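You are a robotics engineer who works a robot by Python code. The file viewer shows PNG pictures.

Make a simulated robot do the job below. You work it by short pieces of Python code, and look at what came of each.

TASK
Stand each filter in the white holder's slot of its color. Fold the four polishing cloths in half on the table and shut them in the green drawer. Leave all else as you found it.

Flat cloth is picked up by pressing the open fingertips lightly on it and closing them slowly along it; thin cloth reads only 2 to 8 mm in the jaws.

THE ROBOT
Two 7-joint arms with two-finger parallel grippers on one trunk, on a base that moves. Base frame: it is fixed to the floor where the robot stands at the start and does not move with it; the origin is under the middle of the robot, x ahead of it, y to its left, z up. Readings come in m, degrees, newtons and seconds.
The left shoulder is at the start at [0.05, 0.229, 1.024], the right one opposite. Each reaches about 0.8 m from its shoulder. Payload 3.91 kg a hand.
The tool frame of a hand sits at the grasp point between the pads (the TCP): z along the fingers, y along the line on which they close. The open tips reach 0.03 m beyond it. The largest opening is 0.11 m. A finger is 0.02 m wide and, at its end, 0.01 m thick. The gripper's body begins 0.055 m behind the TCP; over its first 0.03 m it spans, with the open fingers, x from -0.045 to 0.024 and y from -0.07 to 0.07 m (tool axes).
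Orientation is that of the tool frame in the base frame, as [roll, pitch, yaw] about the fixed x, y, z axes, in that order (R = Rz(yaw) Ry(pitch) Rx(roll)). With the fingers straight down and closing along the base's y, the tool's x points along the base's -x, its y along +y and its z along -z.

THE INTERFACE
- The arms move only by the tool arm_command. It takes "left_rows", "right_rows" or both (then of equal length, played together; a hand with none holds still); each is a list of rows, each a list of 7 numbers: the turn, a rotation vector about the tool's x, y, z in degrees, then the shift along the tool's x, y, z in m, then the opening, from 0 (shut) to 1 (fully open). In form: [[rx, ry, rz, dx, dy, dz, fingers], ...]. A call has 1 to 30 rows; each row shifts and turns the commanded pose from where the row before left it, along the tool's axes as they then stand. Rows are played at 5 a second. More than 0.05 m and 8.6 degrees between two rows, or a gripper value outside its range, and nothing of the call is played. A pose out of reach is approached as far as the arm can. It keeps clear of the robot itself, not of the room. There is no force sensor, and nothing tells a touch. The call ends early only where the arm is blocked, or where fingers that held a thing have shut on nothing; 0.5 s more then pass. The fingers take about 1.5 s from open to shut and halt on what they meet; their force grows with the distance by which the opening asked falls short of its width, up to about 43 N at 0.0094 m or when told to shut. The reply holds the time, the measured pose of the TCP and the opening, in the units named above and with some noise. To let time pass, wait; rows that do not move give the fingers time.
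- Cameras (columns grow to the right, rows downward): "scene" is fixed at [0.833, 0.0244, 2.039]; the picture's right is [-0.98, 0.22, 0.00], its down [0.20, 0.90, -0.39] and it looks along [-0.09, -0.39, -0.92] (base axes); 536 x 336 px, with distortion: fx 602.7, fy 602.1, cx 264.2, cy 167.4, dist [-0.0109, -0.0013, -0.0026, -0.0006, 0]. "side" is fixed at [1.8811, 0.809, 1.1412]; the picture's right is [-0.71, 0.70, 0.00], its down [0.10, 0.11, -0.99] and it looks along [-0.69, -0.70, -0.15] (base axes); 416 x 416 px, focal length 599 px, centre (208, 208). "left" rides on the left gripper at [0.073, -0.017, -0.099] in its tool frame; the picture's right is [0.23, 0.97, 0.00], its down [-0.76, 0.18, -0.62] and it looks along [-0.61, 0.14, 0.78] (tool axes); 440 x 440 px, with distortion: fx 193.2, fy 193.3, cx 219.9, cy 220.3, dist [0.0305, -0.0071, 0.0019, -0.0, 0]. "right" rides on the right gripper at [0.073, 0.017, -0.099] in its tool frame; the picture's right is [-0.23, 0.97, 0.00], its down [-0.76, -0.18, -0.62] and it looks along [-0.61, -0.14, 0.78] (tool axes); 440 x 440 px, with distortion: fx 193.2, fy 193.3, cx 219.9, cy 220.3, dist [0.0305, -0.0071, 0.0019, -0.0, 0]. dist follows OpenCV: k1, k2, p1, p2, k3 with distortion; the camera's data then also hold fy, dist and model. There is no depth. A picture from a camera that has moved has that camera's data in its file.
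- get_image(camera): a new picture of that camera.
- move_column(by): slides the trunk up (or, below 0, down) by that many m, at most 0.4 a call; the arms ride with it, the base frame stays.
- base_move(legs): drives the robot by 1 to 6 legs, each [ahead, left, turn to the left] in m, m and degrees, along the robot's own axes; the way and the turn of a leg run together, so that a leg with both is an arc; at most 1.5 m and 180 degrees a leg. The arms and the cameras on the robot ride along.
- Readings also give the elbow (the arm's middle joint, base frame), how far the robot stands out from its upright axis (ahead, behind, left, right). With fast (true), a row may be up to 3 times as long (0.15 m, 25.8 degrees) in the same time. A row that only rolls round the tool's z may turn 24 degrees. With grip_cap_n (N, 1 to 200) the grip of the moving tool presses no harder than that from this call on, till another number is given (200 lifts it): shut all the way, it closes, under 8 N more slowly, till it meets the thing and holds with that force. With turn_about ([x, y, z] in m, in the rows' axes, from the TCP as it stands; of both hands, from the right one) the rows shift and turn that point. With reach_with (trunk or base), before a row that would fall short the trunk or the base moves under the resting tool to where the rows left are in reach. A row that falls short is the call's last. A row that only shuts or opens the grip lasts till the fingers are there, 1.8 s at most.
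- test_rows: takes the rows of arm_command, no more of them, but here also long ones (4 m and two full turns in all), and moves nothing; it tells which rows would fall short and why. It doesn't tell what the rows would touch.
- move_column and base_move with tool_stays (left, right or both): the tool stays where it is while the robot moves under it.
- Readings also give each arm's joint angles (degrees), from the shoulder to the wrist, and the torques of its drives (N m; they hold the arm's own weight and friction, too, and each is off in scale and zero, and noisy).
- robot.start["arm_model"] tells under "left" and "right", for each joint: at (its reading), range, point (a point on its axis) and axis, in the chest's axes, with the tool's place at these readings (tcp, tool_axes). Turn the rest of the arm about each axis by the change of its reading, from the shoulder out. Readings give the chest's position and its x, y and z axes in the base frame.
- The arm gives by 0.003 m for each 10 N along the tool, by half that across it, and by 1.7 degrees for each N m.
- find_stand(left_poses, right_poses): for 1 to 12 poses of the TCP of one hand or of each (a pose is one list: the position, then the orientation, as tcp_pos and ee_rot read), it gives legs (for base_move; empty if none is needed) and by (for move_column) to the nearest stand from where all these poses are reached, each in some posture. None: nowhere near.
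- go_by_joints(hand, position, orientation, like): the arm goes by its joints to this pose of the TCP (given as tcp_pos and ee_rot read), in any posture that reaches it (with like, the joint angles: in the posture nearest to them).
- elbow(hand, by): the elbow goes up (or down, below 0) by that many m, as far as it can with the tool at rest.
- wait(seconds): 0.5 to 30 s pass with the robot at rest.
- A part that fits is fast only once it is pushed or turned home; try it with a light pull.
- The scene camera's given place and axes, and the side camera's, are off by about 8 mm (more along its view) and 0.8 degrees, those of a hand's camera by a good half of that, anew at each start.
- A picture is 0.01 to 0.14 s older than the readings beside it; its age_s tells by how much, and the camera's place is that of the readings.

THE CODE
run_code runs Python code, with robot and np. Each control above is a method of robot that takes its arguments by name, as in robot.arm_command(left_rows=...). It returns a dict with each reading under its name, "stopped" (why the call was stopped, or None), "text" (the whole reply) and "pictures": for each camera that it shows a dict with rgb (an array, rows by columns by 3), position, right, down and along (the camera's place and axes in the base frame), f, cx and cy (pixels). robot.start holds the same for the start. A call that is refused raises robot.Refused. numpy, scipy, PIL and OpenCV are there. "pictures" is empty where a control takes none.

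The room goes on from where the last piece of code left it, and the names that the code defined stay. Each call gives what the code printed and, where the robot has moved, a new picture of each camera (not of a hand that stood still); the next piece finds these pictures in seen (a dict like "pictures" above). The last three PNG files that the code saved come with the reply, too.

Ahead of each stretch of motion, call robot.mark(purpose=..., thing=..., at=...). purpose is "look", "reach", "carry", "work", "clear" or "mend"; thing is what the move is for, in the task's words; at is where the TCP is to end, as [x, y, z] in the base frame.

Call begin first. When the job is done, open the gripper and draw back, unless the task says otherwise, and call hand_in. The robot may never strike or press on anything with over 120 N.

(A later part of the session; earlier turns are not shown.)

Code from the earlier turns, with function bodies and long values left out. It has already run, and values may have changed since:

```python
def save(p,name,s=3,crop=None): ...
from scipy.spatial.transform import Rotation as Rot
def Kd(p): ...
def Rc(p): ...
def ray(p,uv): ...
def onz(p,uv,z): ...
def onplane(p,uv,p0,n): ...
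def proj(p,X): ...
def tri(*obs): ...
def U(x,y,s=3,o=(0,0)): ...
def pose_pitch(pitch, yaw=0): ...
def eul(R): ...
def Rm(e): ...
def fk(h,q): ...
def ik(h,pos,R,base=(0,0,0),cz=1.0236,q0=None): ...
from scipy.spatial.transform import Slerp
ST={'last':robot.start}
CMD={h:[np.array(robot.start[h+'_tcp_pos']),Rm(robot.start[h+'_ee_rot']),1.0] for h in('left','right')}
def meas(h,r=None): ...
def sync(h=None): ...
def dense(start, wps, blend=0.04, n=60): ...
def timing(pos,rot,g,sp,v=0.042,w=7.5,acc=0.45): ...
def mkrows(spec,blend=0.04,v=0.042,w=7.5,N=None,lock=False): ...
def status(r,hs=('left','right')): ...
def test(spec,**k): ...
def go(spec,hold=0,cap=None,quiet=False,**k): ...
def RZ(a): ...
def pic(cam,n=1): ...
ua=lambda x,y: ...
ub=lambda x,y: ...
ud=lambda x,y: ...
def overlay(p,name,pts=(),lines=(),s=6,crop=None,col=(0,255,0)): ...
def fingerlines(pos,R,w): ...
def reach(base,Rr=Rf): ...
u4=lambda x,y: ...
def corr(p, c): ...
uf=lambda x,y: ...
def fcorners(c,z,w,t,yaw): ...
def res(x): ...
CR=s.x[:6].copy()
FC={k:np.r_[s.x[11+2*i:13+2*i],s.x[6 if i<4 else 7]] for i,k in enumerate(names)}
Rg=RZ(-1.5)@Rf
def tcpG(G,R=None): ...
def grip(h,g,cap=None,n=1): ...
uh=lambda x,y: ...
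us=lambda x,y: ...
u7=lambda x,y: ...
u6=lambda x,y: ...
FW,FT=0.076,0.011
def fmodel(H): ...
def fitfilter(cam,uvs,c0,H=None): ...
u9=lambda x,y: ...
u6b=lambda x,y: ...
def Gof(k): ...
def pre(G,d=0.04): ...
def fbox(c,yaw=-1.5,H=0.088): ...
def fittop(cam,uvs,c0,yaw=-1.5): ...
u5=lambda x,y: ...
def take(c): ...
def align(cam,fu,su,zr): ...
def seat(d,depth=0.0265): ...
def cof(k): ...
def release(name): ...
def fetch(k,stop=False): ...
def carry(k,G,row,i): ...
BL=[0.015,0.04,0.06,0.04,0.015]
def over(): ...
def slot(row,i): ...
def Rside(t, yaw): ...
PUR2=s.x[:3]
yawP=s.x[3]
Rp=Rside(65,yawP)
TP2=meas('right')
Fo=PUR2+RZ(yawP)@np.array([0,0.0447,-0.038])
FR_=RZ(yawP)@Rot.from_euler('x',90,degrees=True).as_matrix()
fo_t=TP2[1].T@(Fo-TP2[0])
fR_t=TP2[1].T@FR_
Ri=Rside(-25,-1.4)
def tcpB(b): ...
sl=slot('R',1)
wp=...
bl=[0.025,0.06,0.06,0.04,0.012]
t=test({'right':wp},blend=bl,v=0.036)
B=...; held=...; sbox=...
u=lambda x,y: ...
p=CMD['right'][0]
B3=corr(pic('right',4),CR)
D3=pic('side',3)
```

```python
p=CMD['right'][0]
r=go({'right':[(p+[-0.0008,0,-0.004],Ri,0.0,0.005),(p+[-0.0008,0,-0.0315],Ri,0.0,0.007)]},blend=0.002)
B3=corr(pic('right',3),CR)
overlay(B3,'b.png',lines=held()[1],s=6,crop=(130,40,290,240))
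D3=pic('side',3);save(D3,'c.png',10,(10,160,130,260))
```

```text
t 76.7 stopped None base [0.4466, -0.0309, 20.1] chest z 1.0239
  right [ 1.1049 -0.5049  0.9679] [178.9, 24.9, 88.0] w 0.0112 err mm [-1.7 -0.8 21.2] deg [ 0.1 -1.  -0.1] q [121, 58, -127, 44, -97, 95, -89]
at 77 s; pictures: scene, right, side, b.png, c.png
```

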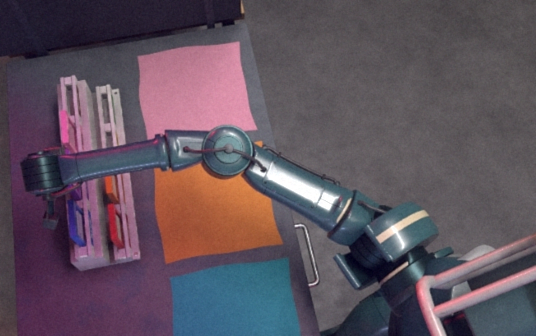

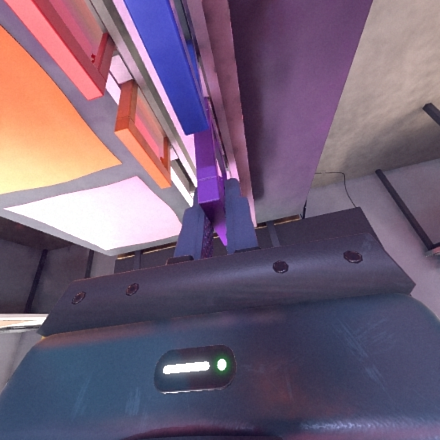

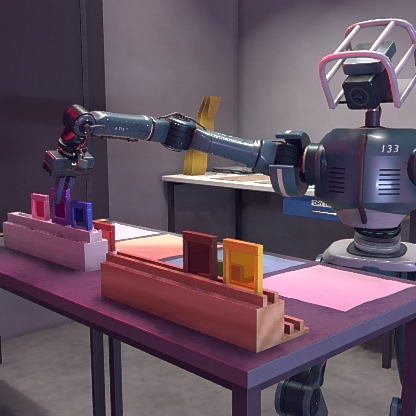

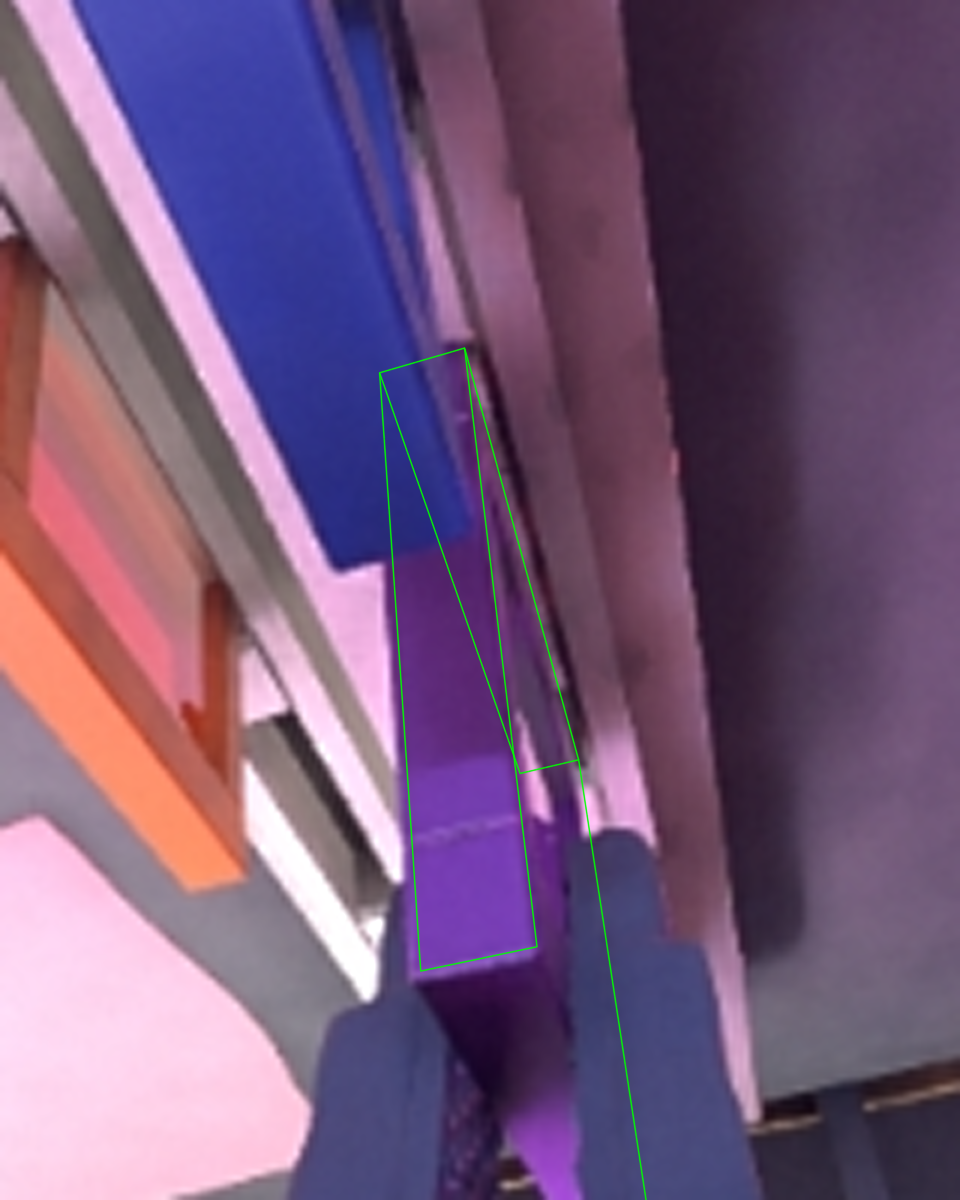

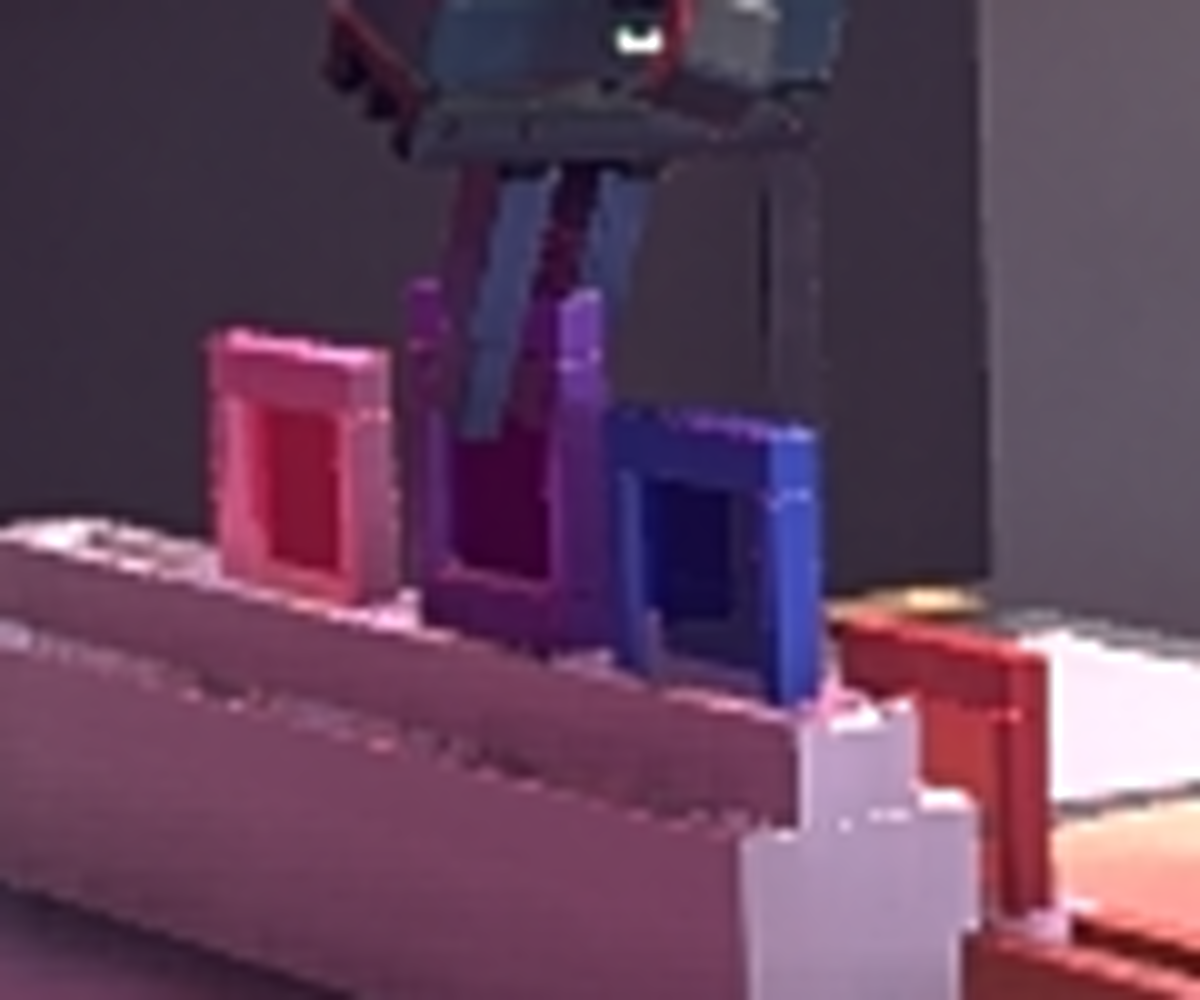

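```python
print(held()[0],r['right_joint torques'],r['chest axes'],r['chest position'])
im=B3['rgb'].astype(float);im=np.clip((im/255)**0.7*300,0,255).astype(np.uint8)
save(im,'a.png',12,(165,45,255,190))
S1=pic('scene',6);save(S1,'b.png',10,(30,120,130,230))
```

```text
[ 1.1063 -0.52    0.88  ] [-5.44, -1.98, -0.36, 5.31, 5.07, 0.37, 0.05] [[0.9396, 0.3423, 0.0036], [-0.3423, 0.9396, -0.0033], [-0.0045, 0.0018, 1.0]] [0.4441, -0.0296, 1.0239]
at 77 s; pictures: a.png, b.png
```

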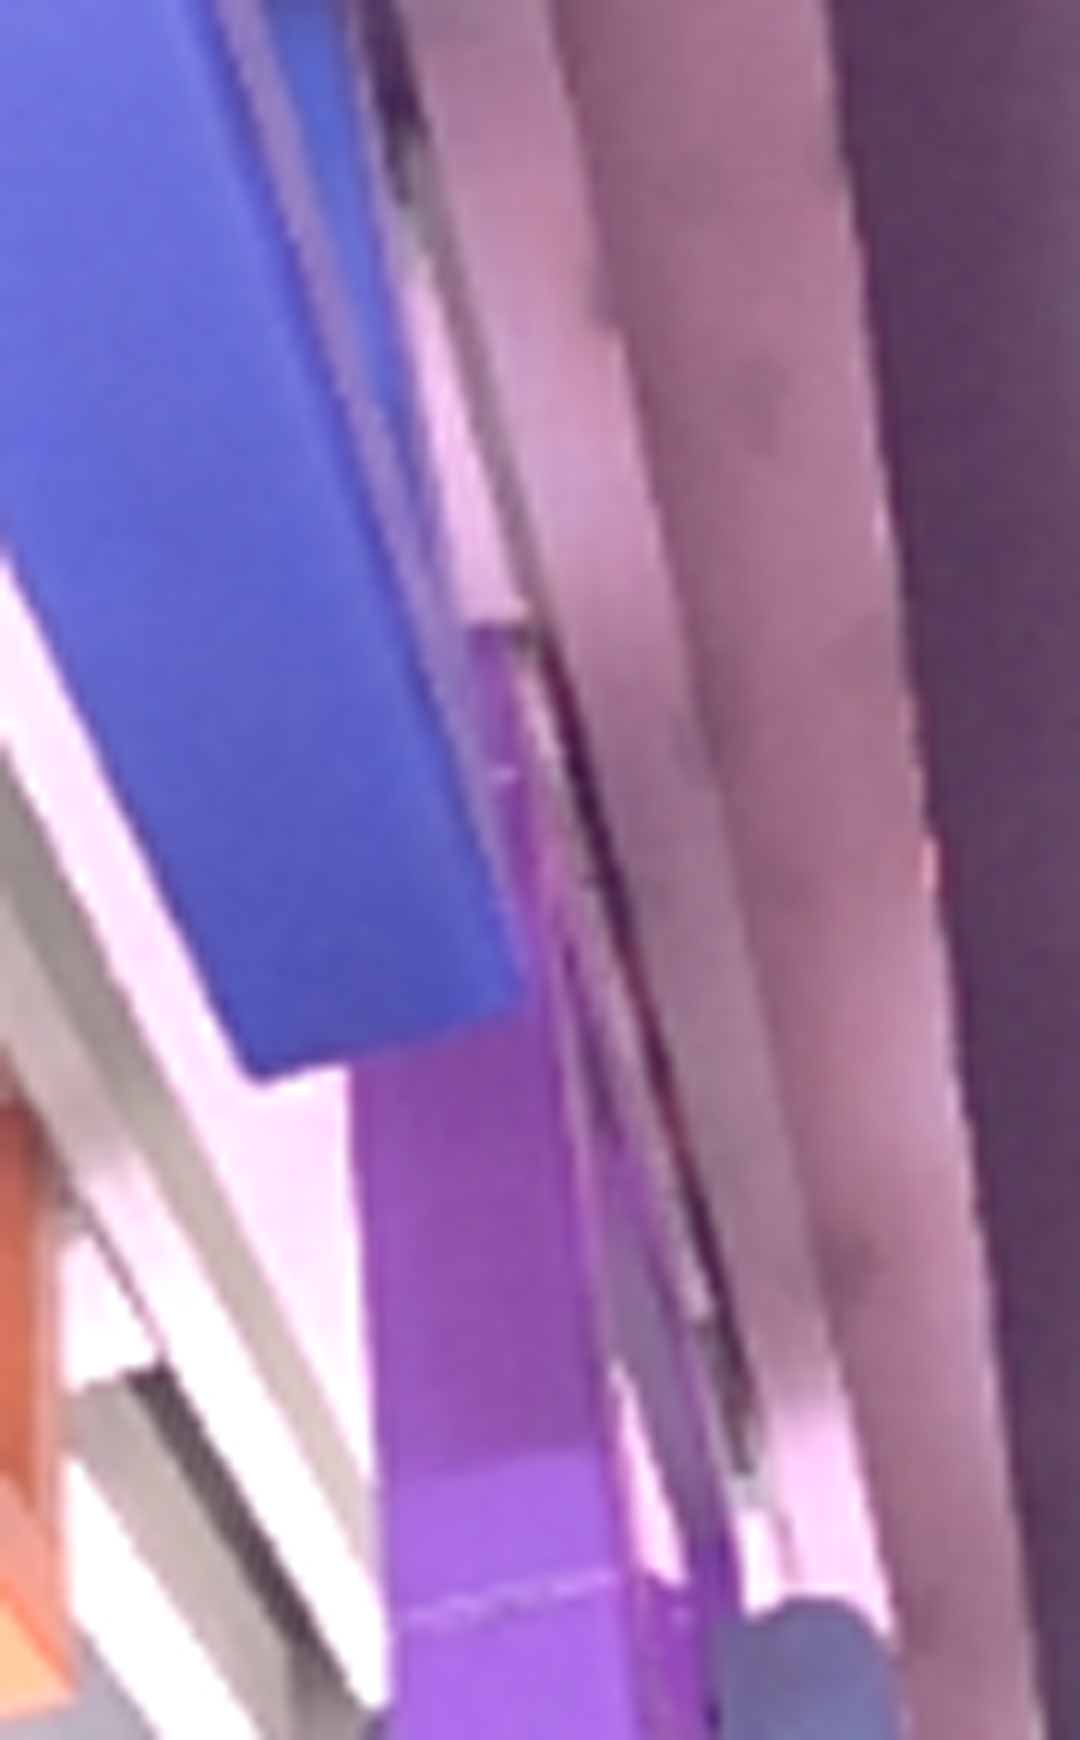

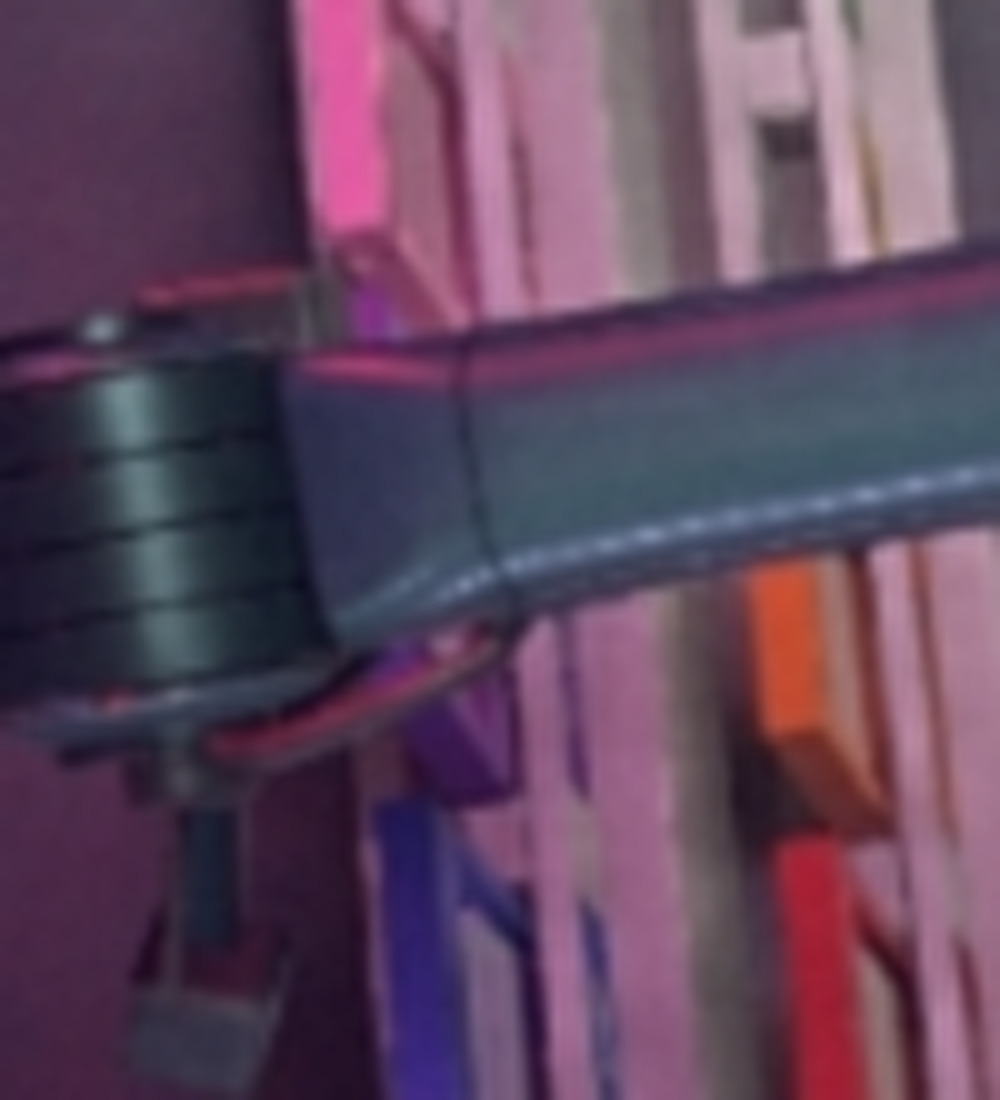

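```python
p=CMD['right'][0].copy()
r=go({'right':[(p+[0,0,0.025],Ri,0.0,0.015),(p+[0,-0.0028,0.0262],Ri,0.0,0.004)]},blend=0.001)
print(held()[0]);B4=corr(pic('right',3),CR)
r=go({'right':[(p+[0,-0.0028,0.015],Ri,0.0,0.005)]})
print(held()[0],r['right_joint torques']);B5=corr(pic('right',3),CR)
br=lambda B:np.clip((B['rgb']/255.)**0.7*300,0,255).astype(np.uint8)
save(br(B4),'a.png',9,(165,45,255,190));save(br(B5),'b.png',9,(165,45,255,190))
```

```text
t 77.6 stopped None base [0.4466, -0.0307, 20.2] chest z 1.0232
  right [ 1.1066 -0.507   0.973 ] [-179.7, 24.9, 88.8] w 0.0112 err mm [ 0.  -0.1  0.1] deg [0.1 0.3 0.1] q [121, 57, -127, 41, -97, 96, -91]
[ 1.1061 -0.522   0.885 ]
t 78.6 stopped None base [0.4466, -0.0308, 20.1] chest z 1.0235
  right [ 1.1071 -0.5078  0.9616] [-179.7, 25.2, 88.8] w 0.0112 err mm [ 0.5 -0.9 -0.1] deg [-0.2  0.3  0.1] q [120, 58, -127, 43, -97, 95, -90]
[ 1.1066 -0.5233  0.8737] [10.51, -7.46, 4.3, -1.4, 0.09, 0.0, -0.02]
at 79 s; pictures: scene, right, side, a.png, b.png
```

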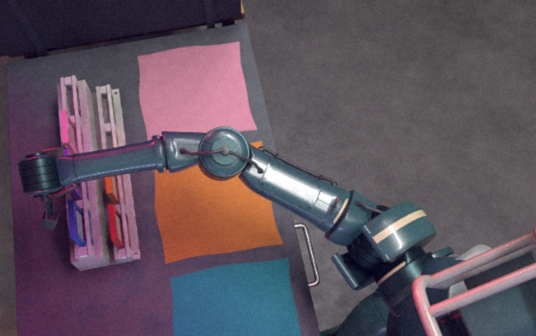

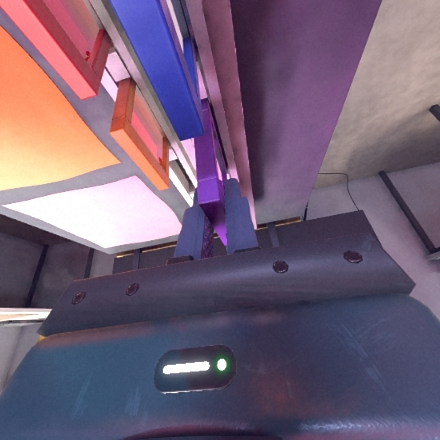

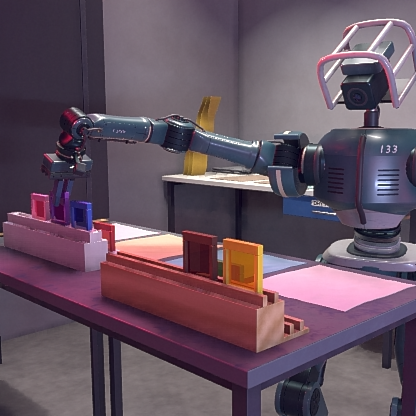

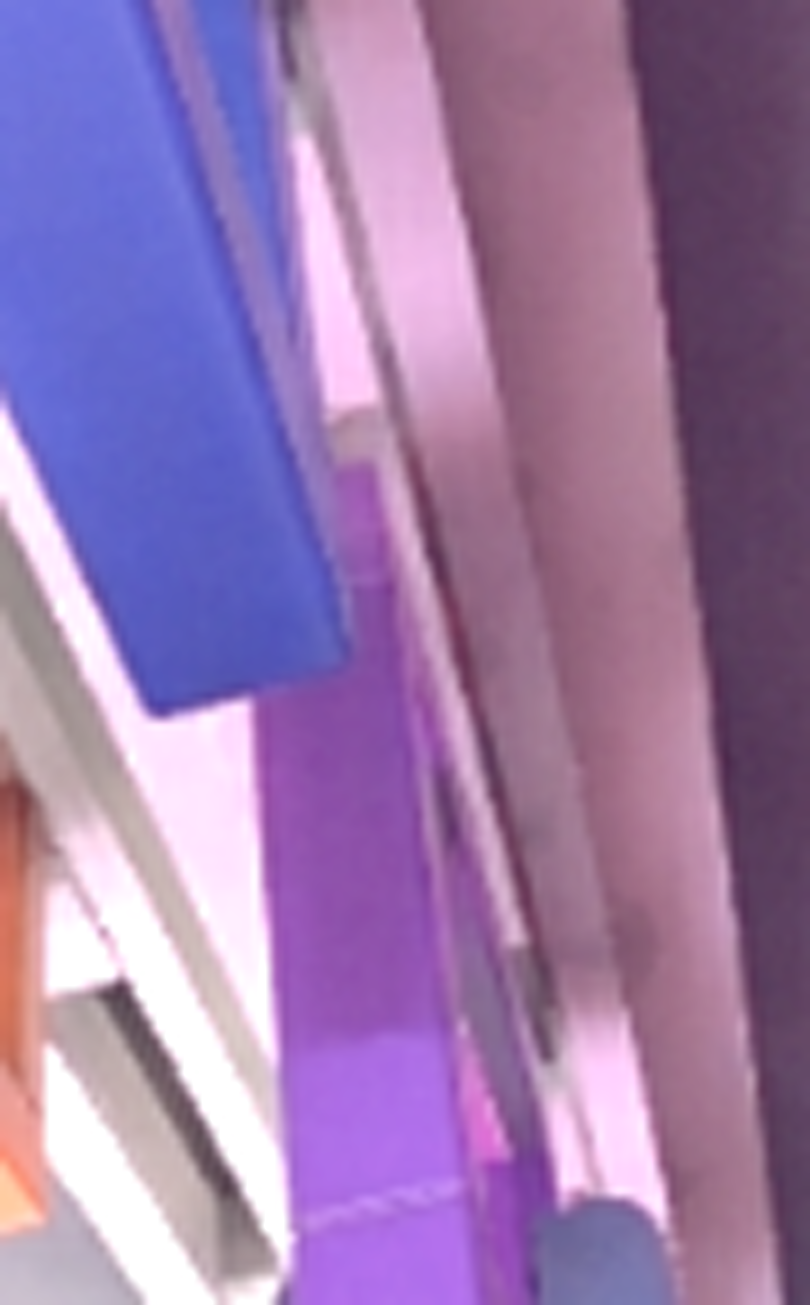

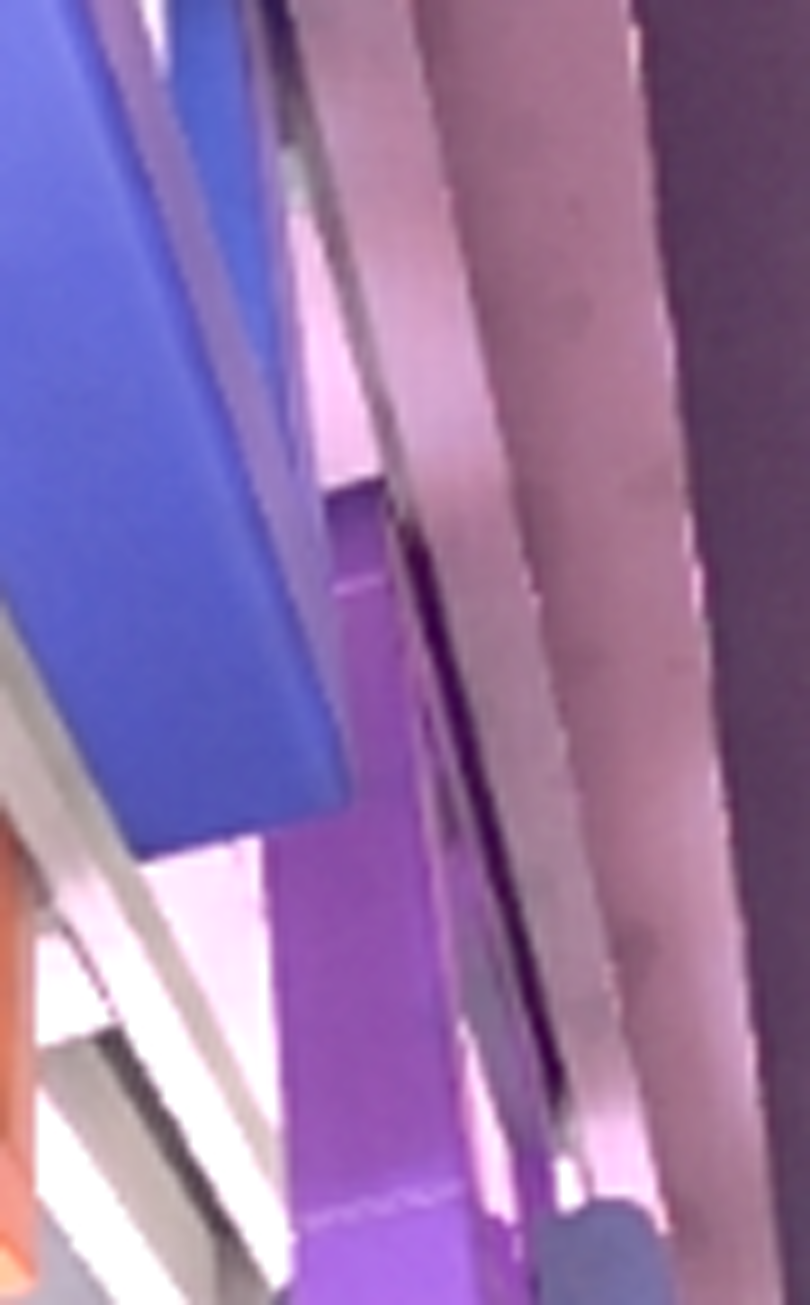

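```python
p=CMD['right'][0].copy()
r=go({'right':[(p+[0,0.0003,-0.016],Ri,0.0,0.007)]})
print(held()[0],r['right_joint torques'])
if abs(meas('right')[0][2]-CMD['right'][0][2])<0.004:
    robot.mark(purpose='clear',thing='purple filter',at=(CMD['right'][0]-0.06*Ri[:,2]).tolist())
    r=grip('right',0.3)
    D3=pic('side',3);save(D3,'c.png',10,(10,160,130,260))
q0=np.array(ST['last']['right_joint angles']);q0=np.array([112,44,-120,85,-128,56,80.])
reach((0.485,-0.031,20.1));reach((0.49,-0.02,20.1))
```

```text
t 79.4 stopped None base [0.4466, -0.0308, 20.1] chest z 1.0235
  right [ 1.1073 -0.5077  0.9459] [-179.8, 25.3, 88.7] w 0.0112 err mm [ 0.7 -1.1  0.2] deg [-0.3  0.2  0. ] q [119, 59, -127, 44, -97, 94, -89]
[ 1.107  -0.5234  0.858 ] [10.82, -7.72, 4.14, -0.72, 0.15, -0.05, 0.08]
t 80.2 stopped None base [0.4466, -0.0307, 20.1] chest z 1.0235
  right [ 1.1065 -0.5062  0.946 ] [-179.9, 24.9, 88.7] w 0.0333 err mm [-0.1  0.4  0.3] deg [0.1 0.1 0.1] q [119, 59, -127, 45, -97, 94, -88]
(0.485, -0.031, 20.1)
   rackR [(-0.11, 0, 94), (-0.01, 0, 83), (0.09, 0, 65), (0.19, 0, 30)]
   rackF [(-0.11, 0, 110), (-0.01, 0, 99), (0.09, 0, 82), (0.19, 0, 57)]
   holdR [(-0.41, 0, 110), (-0.51, 0, 96), (-0.61, 0, 75), (-0.71, 0, 40)]
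   holdF [(-0.41, 0, 124), (-0.51, 0, 109), (-0.61, 0, 89), (-0.71, 0, 60)]
(0.49, -0.02, 20.1)
   rackR [(-0.11, 0, 96), (-0.01, 0, 86), (0.09, 0, 69), (0.19, 0, 39)]
   rackF [(-0.11, 0, 111), (-0.01, 0, 102), (0.09, 0, 86), (0.19, 0, 62)]
   holdR [(-0.41, 0, 110), (-0.51, 0, 95), (-0.61, 0, 73), (-0.71, 0, 35)]
   holdF [(-0.41, 0, 124), (-0.51, 0, 108), (-0.61, 0, 87), (-0.71, 0, 56)]
at 80 s; pictures: scene, right, side, c.png
```

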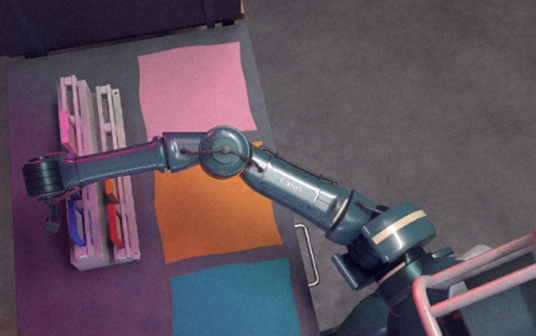

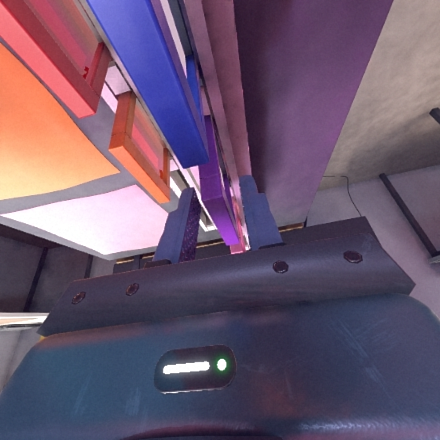

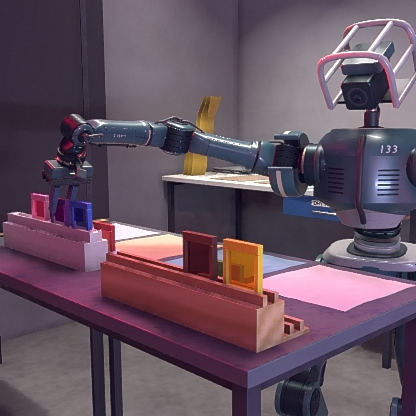

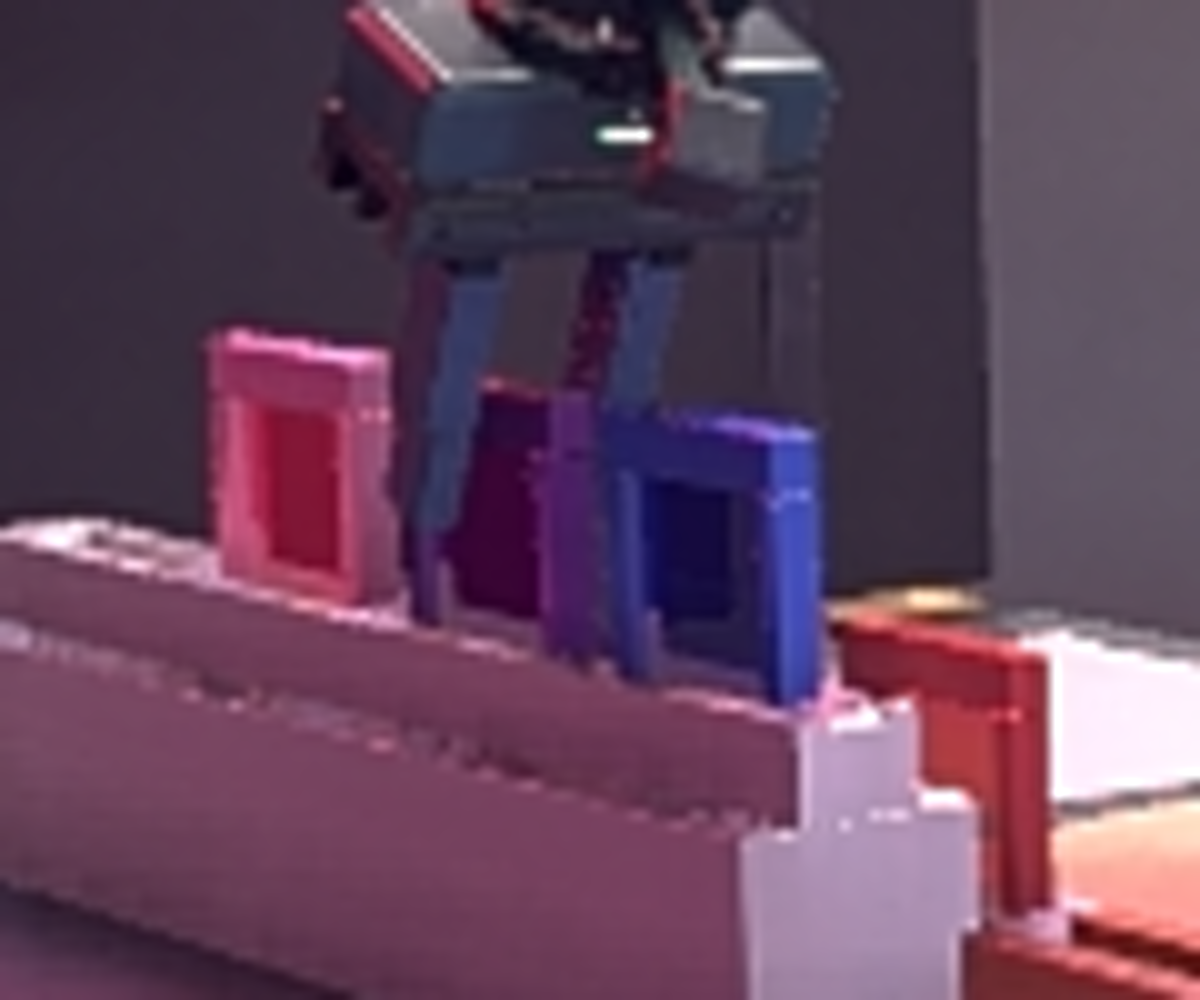

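```python
def drive(x,y,h,stay=None):
    b=ST['last']['robot x, y, heading'];th=h-b[2]
    leg=RZ(-b[2]-th/2)@np.array([x-b[0],y-b[1],0])/np.sinc(th/360)
    r=robot.base_move(legs=[[float(leg[0]),float(leg[1]),float(th)]],**({'tool_stays':stay} if stay else {}));ST['last']=r;sync();status(r);return r
p=CMD['right'][0].copy();G=cof('green')+[0.002,0.001,-0.0185]
Rh=Slerp([0,1],Rot.from_matrix([Ri,Rg]))(0.5).as_matrix()
wp=[(p+[0,0.012,0.06],Ri,0.3,0.025),([1.03,-0.40,1.03],Slerp([0,1],Rot.from_matrix([Ri,Rg]))(0.2).as_matrix(),0.5),([0.98,-0.18,1.0],Slerp([0,1],Rot.from_matrix([Ri,Rg]))(0.7).as_matrix(),0.8),(pre(G,0.05)+[-0.042,-0.006,0],Rg,0.8)]
t=test({'right':wp},blend=[0.02,0.06,0.06])
if 'every row is in reach' in t['text']:
    robot.mark(purpose='reach',thing='green filter',at=tcpG(G).tolist())
    r=go({'right':wp},blend=[0.02,0.06,0.06])
    if not r['stopped']:
        r=drive(0.487,-0.025,20.1)
        B=corr(pic('right',3),CR)
        overlay(B,'b.png',lines=fbox(cof('green'))+fbox(cof('brown'))+fbox(cof('yellow')),s=4)
```

```text
22 rows: every row is in reach
t 85.1 stopped None base [0.4466, -0.0308, 20.1] chest z 1.0249
  right [1.0473 0.0807 0.9084] [-179.7, -54.8, -1.8] w 0.0875 err mm [-1.1  0.6  0.2] deg [ 0.2  0.2 -0.1] q [108, 18, -114, 94, -129, 80, 106]
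t 86.2 stopped None base [0.4862, -0.0233, 20.0] chest z 1.0248
  left [0.6462 0.4163 0.9503] [179.9, 0.0, -160.0] w 0.1099 err mm [0. 0. 0.] deg [0. 0. 0.] q [104, 87, -79, 128, 106, -109, 43]
  right [1.0876 0.0867 0.9082] [-179.7, -54.8, -1.7] w 0.0875 err mm [0. 0. 0.] deg [0. 0. 0.] q [108, 18, -114, 94, -129, 80, 106]
at 86 s; pictures: scene, right, left, side, b.png
```

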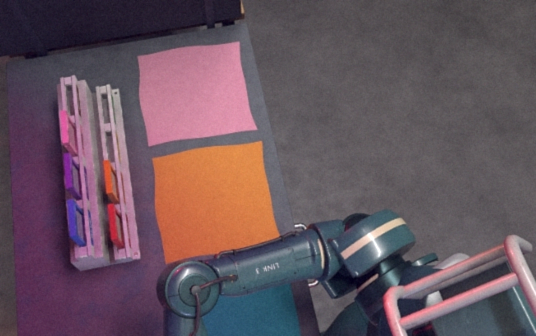

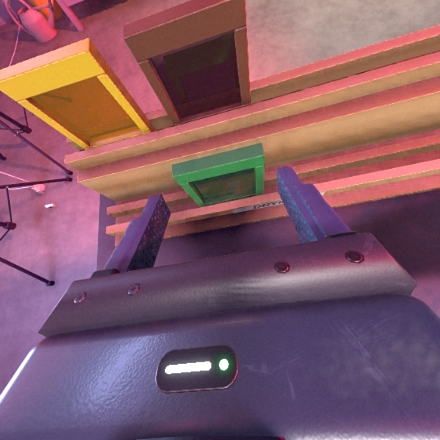

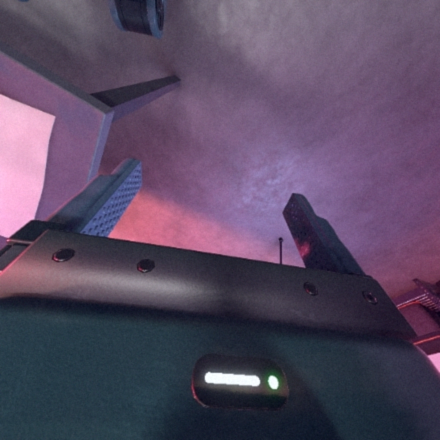

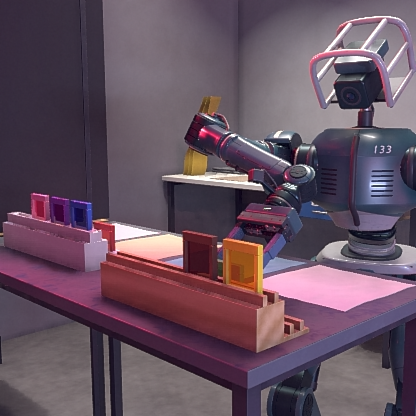

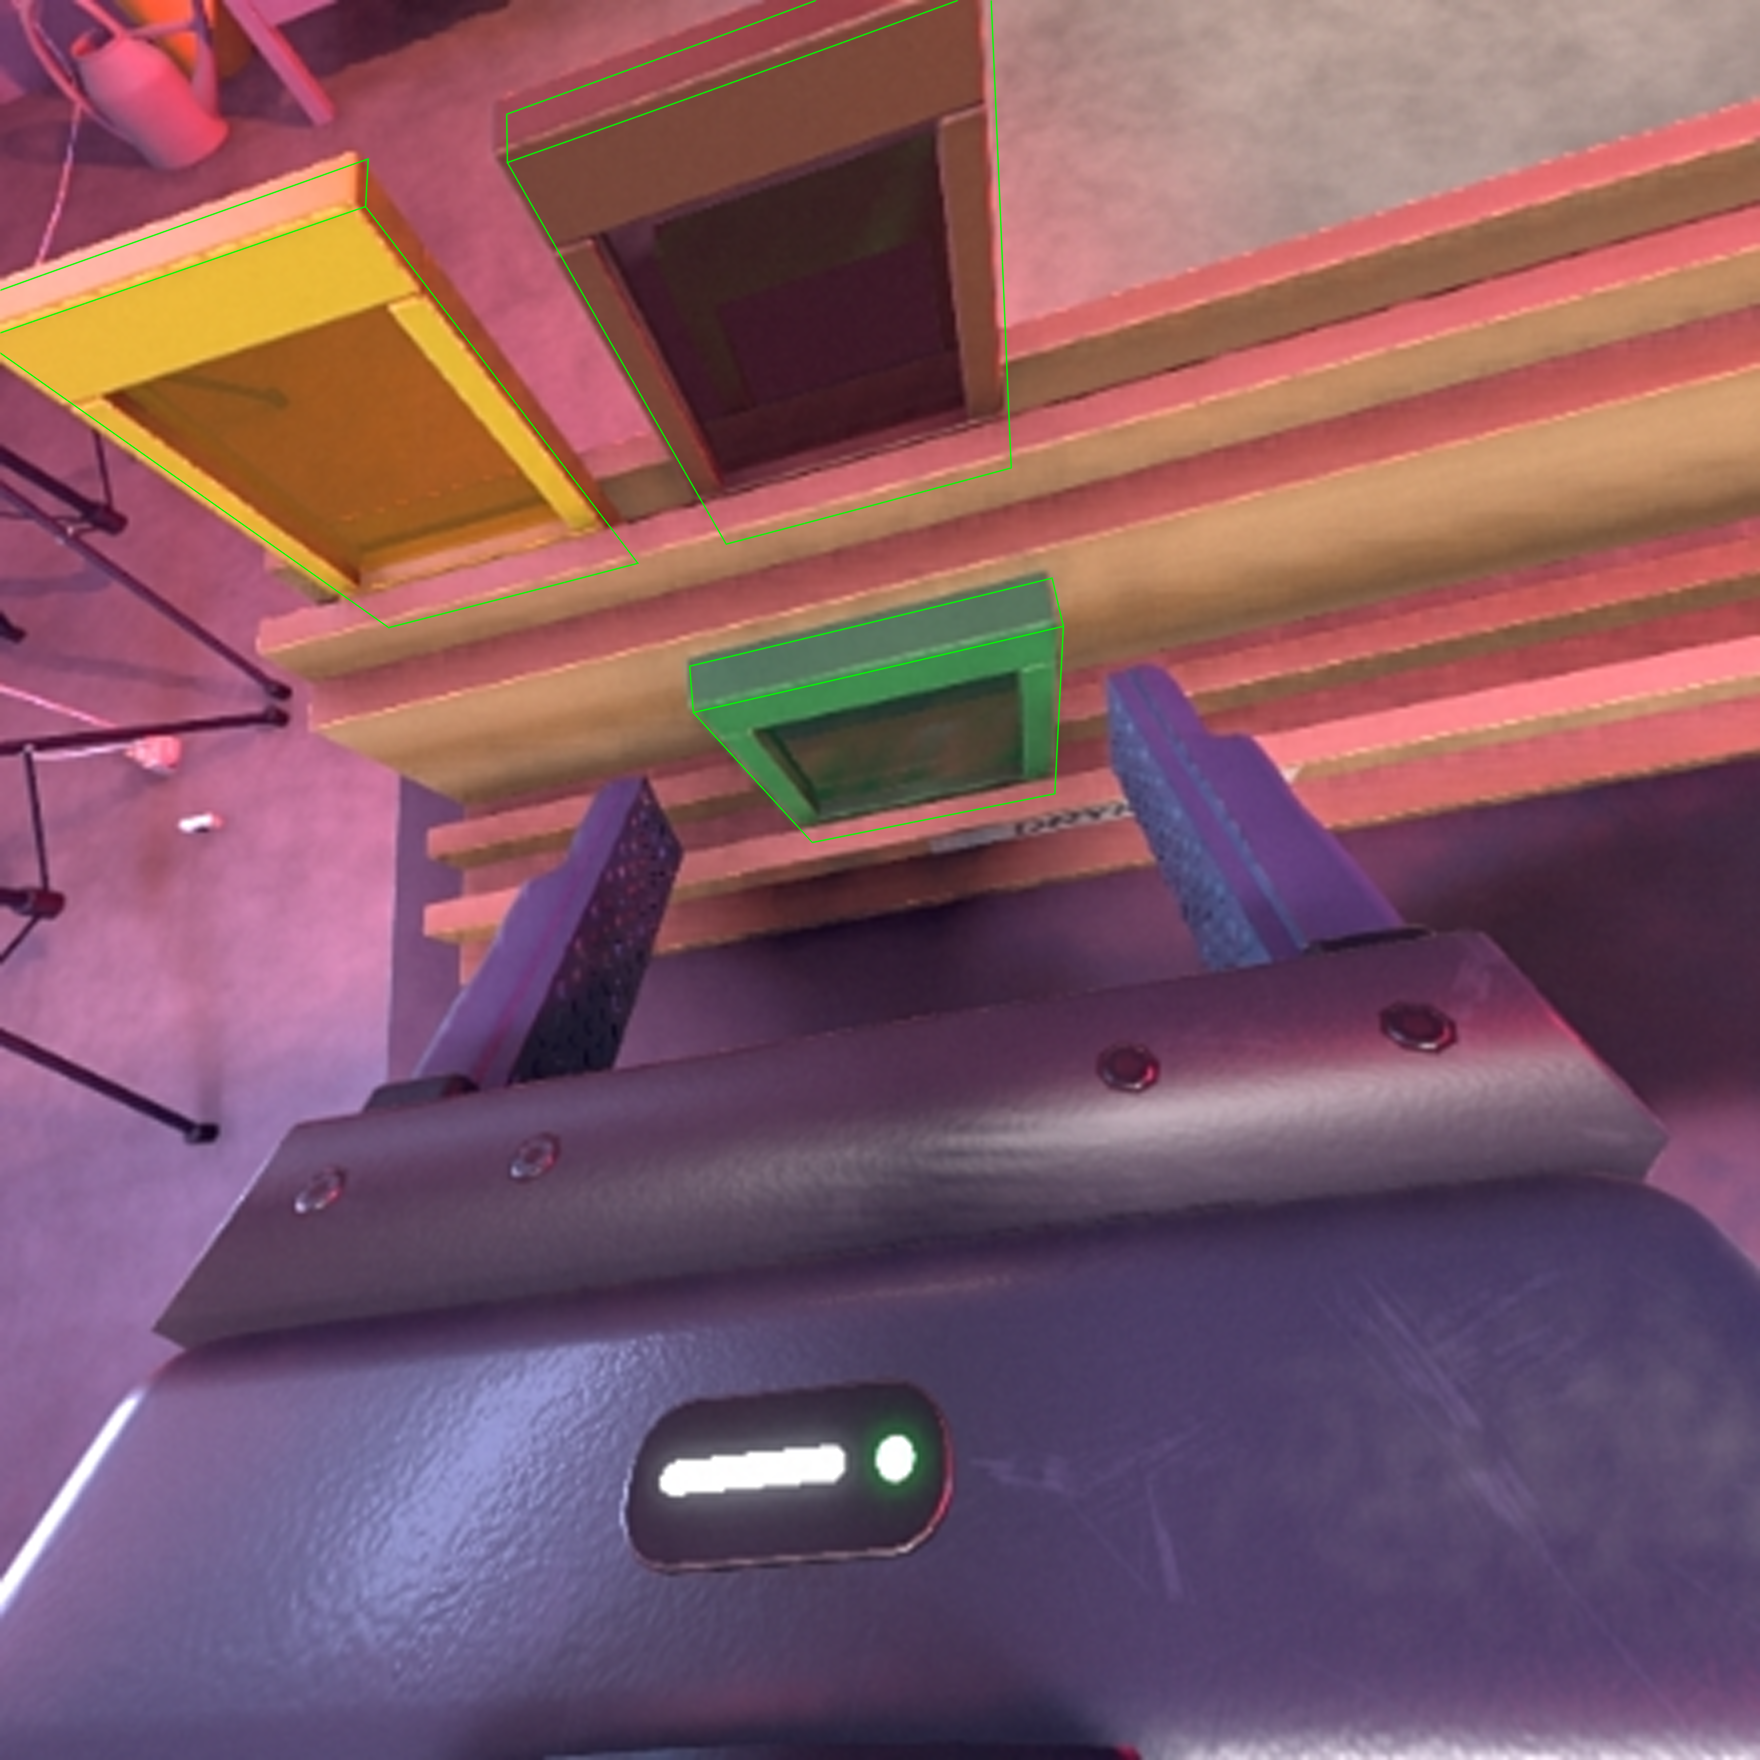

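```python
FC['green']=FC['green']+[0.0012,0.0006,0]
for k in('brown','yellow'): FC[k]=FC[k]+[0.0015,0.002,0.0005]
G=cof('green')+[0,0,-0.0185]
r=go({'right':[(tcpG(G),Rg,0.8,0.025)]})
r=grip('right',0.0,cap=40);w=r['right_grip_width']
if 0.07<w<0.08:
    r=go({'right':carry('green',G,'F',3)},blend=BL,v=0.036);B=over()
```

```text
t 87.3 stopped None base [0.4864, -0.0233, 20.0] chest z 1.0249
  right [1.1306 0.0841 0.88  ] [179.9, -54.8, -1.4] w 0.0875 err mm [ 0.  -0.5  0.5] deg [-0.1  0.2  0. ] q [103, 17, -116, 84, -132, 73, 103]
t 88.4 stopped None base [0.4864, -0.0233, 20.0] chest z 1.0248
  right [1.1305 0.0842 0.88  ] [-180.0, -54.8, -1.4] w 0.0752 err mm [-0.1 -0.4  0.5] deg [0.  0.2 0.1] q [104, 17, -116, 84, -132, 73, 103]
t 94.8 stopped None base [0.4864, -0.0233, 20.0] chest z 1.0251
  right [ 1.0329 -0.7113  0.9107] [-179.9, -55.0, -1.4] w 0.0752 err mm [ 0.3 -1.1  0.4] deg [ 0.1 -0.   0.2] q [142, 113, -105, 58, -92, 62, -39]
at 95 s; pictures: scene, right, side, b.png
```

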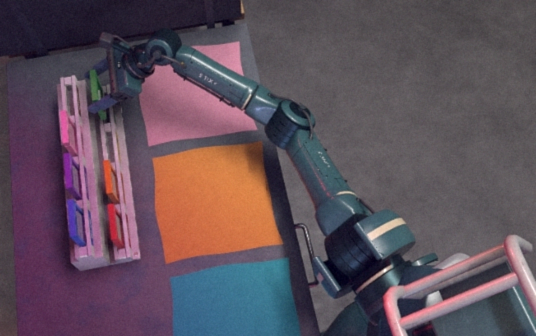

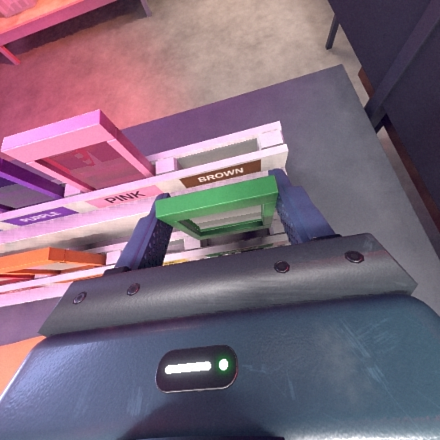

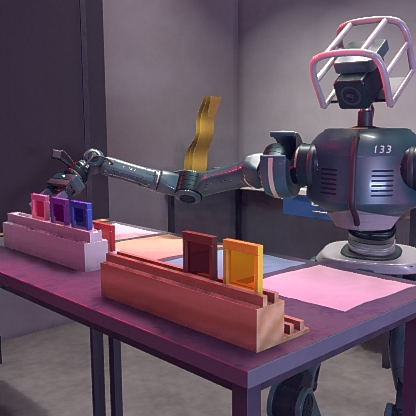

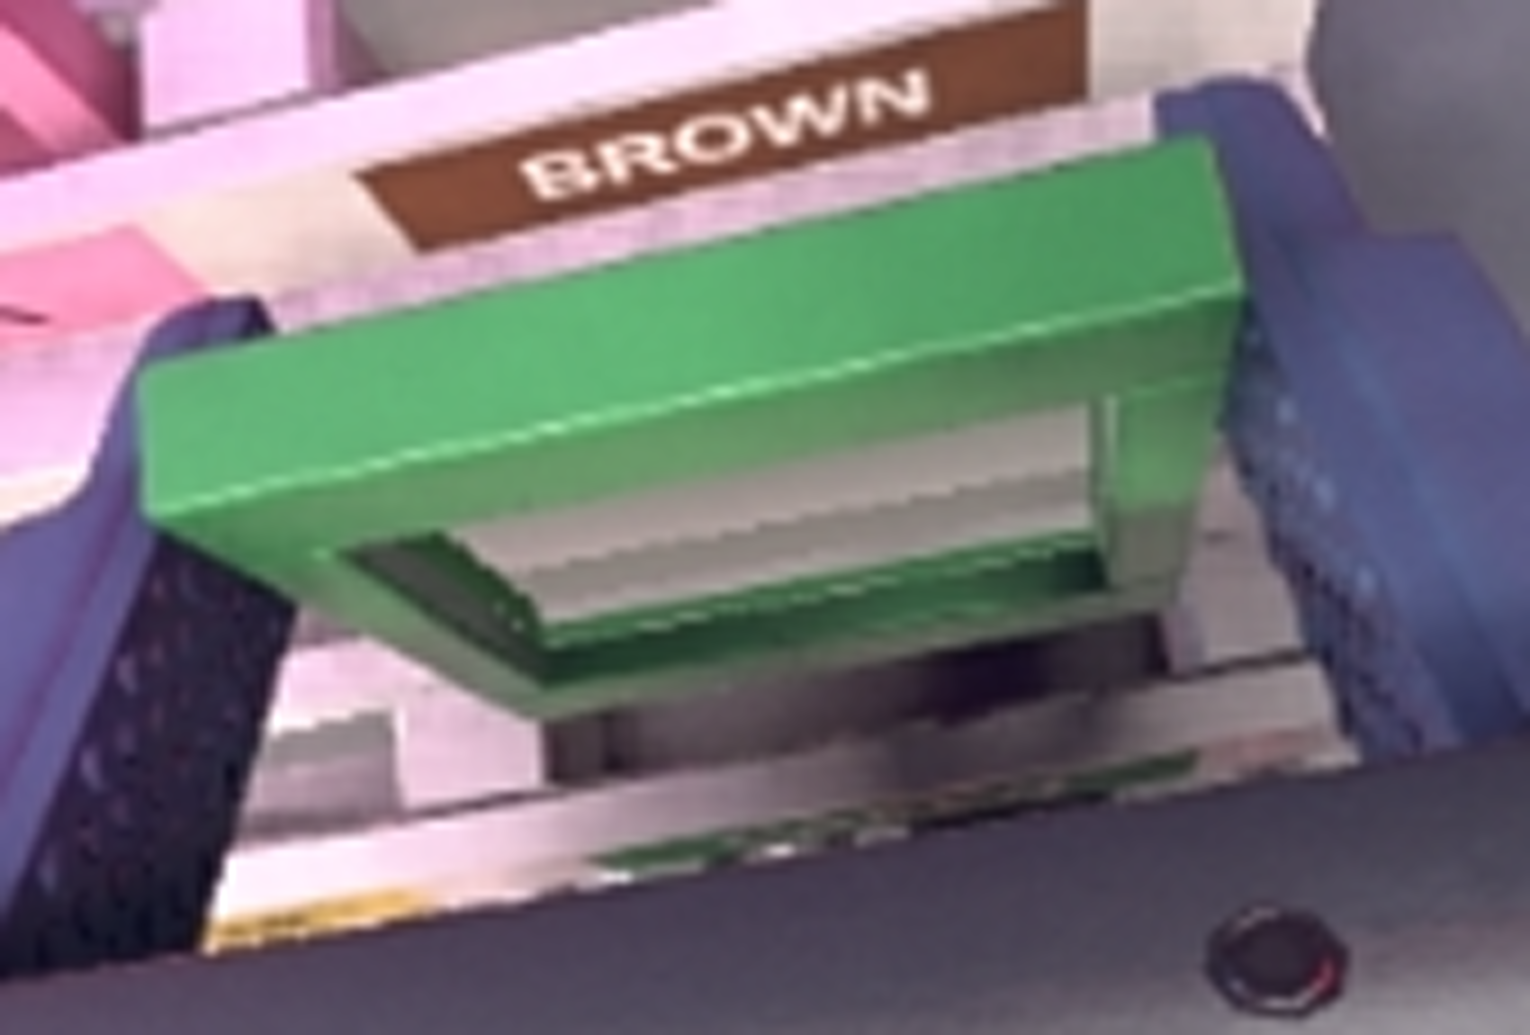

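```python
d=align(B,[(136,370),(1209,133),(146,521),(1245,286),(529,723),(1173,600)],[(547,790),(1172,676)],0.8205)
if np.abs(d[:2]).max()<0.006:
    B2=seat(d,0.0245);save(B2,'a.png',7,(140,160,310,275))
```

```text
filter top [ 1.0427 -0.7111  0.9215] rot [-0.1 -0.1 -0.9] res 0.4 bottom [ 1.0429 -0.7113  0.8335] slot [ 1.0386 -0.7096  0.8205] len [0.0009 0.077 ]
offset mm [ -4.3   1.7 -13. ]
t 96.2 stopped None base [0.4864, -0.0233, 20.1] chest z 1.0244
  right [ 1.0292 -0.7097  0.8733] [179.7, -55.4, -0.8] w 0.0752 err mm [ 0.9 -1.1  0.5] deg [-0.2 -0.4  0.5] q [144, 116, -109, 59, -90, 59, -42]
at 96 s; pictures: scene, right, side, a.png
```

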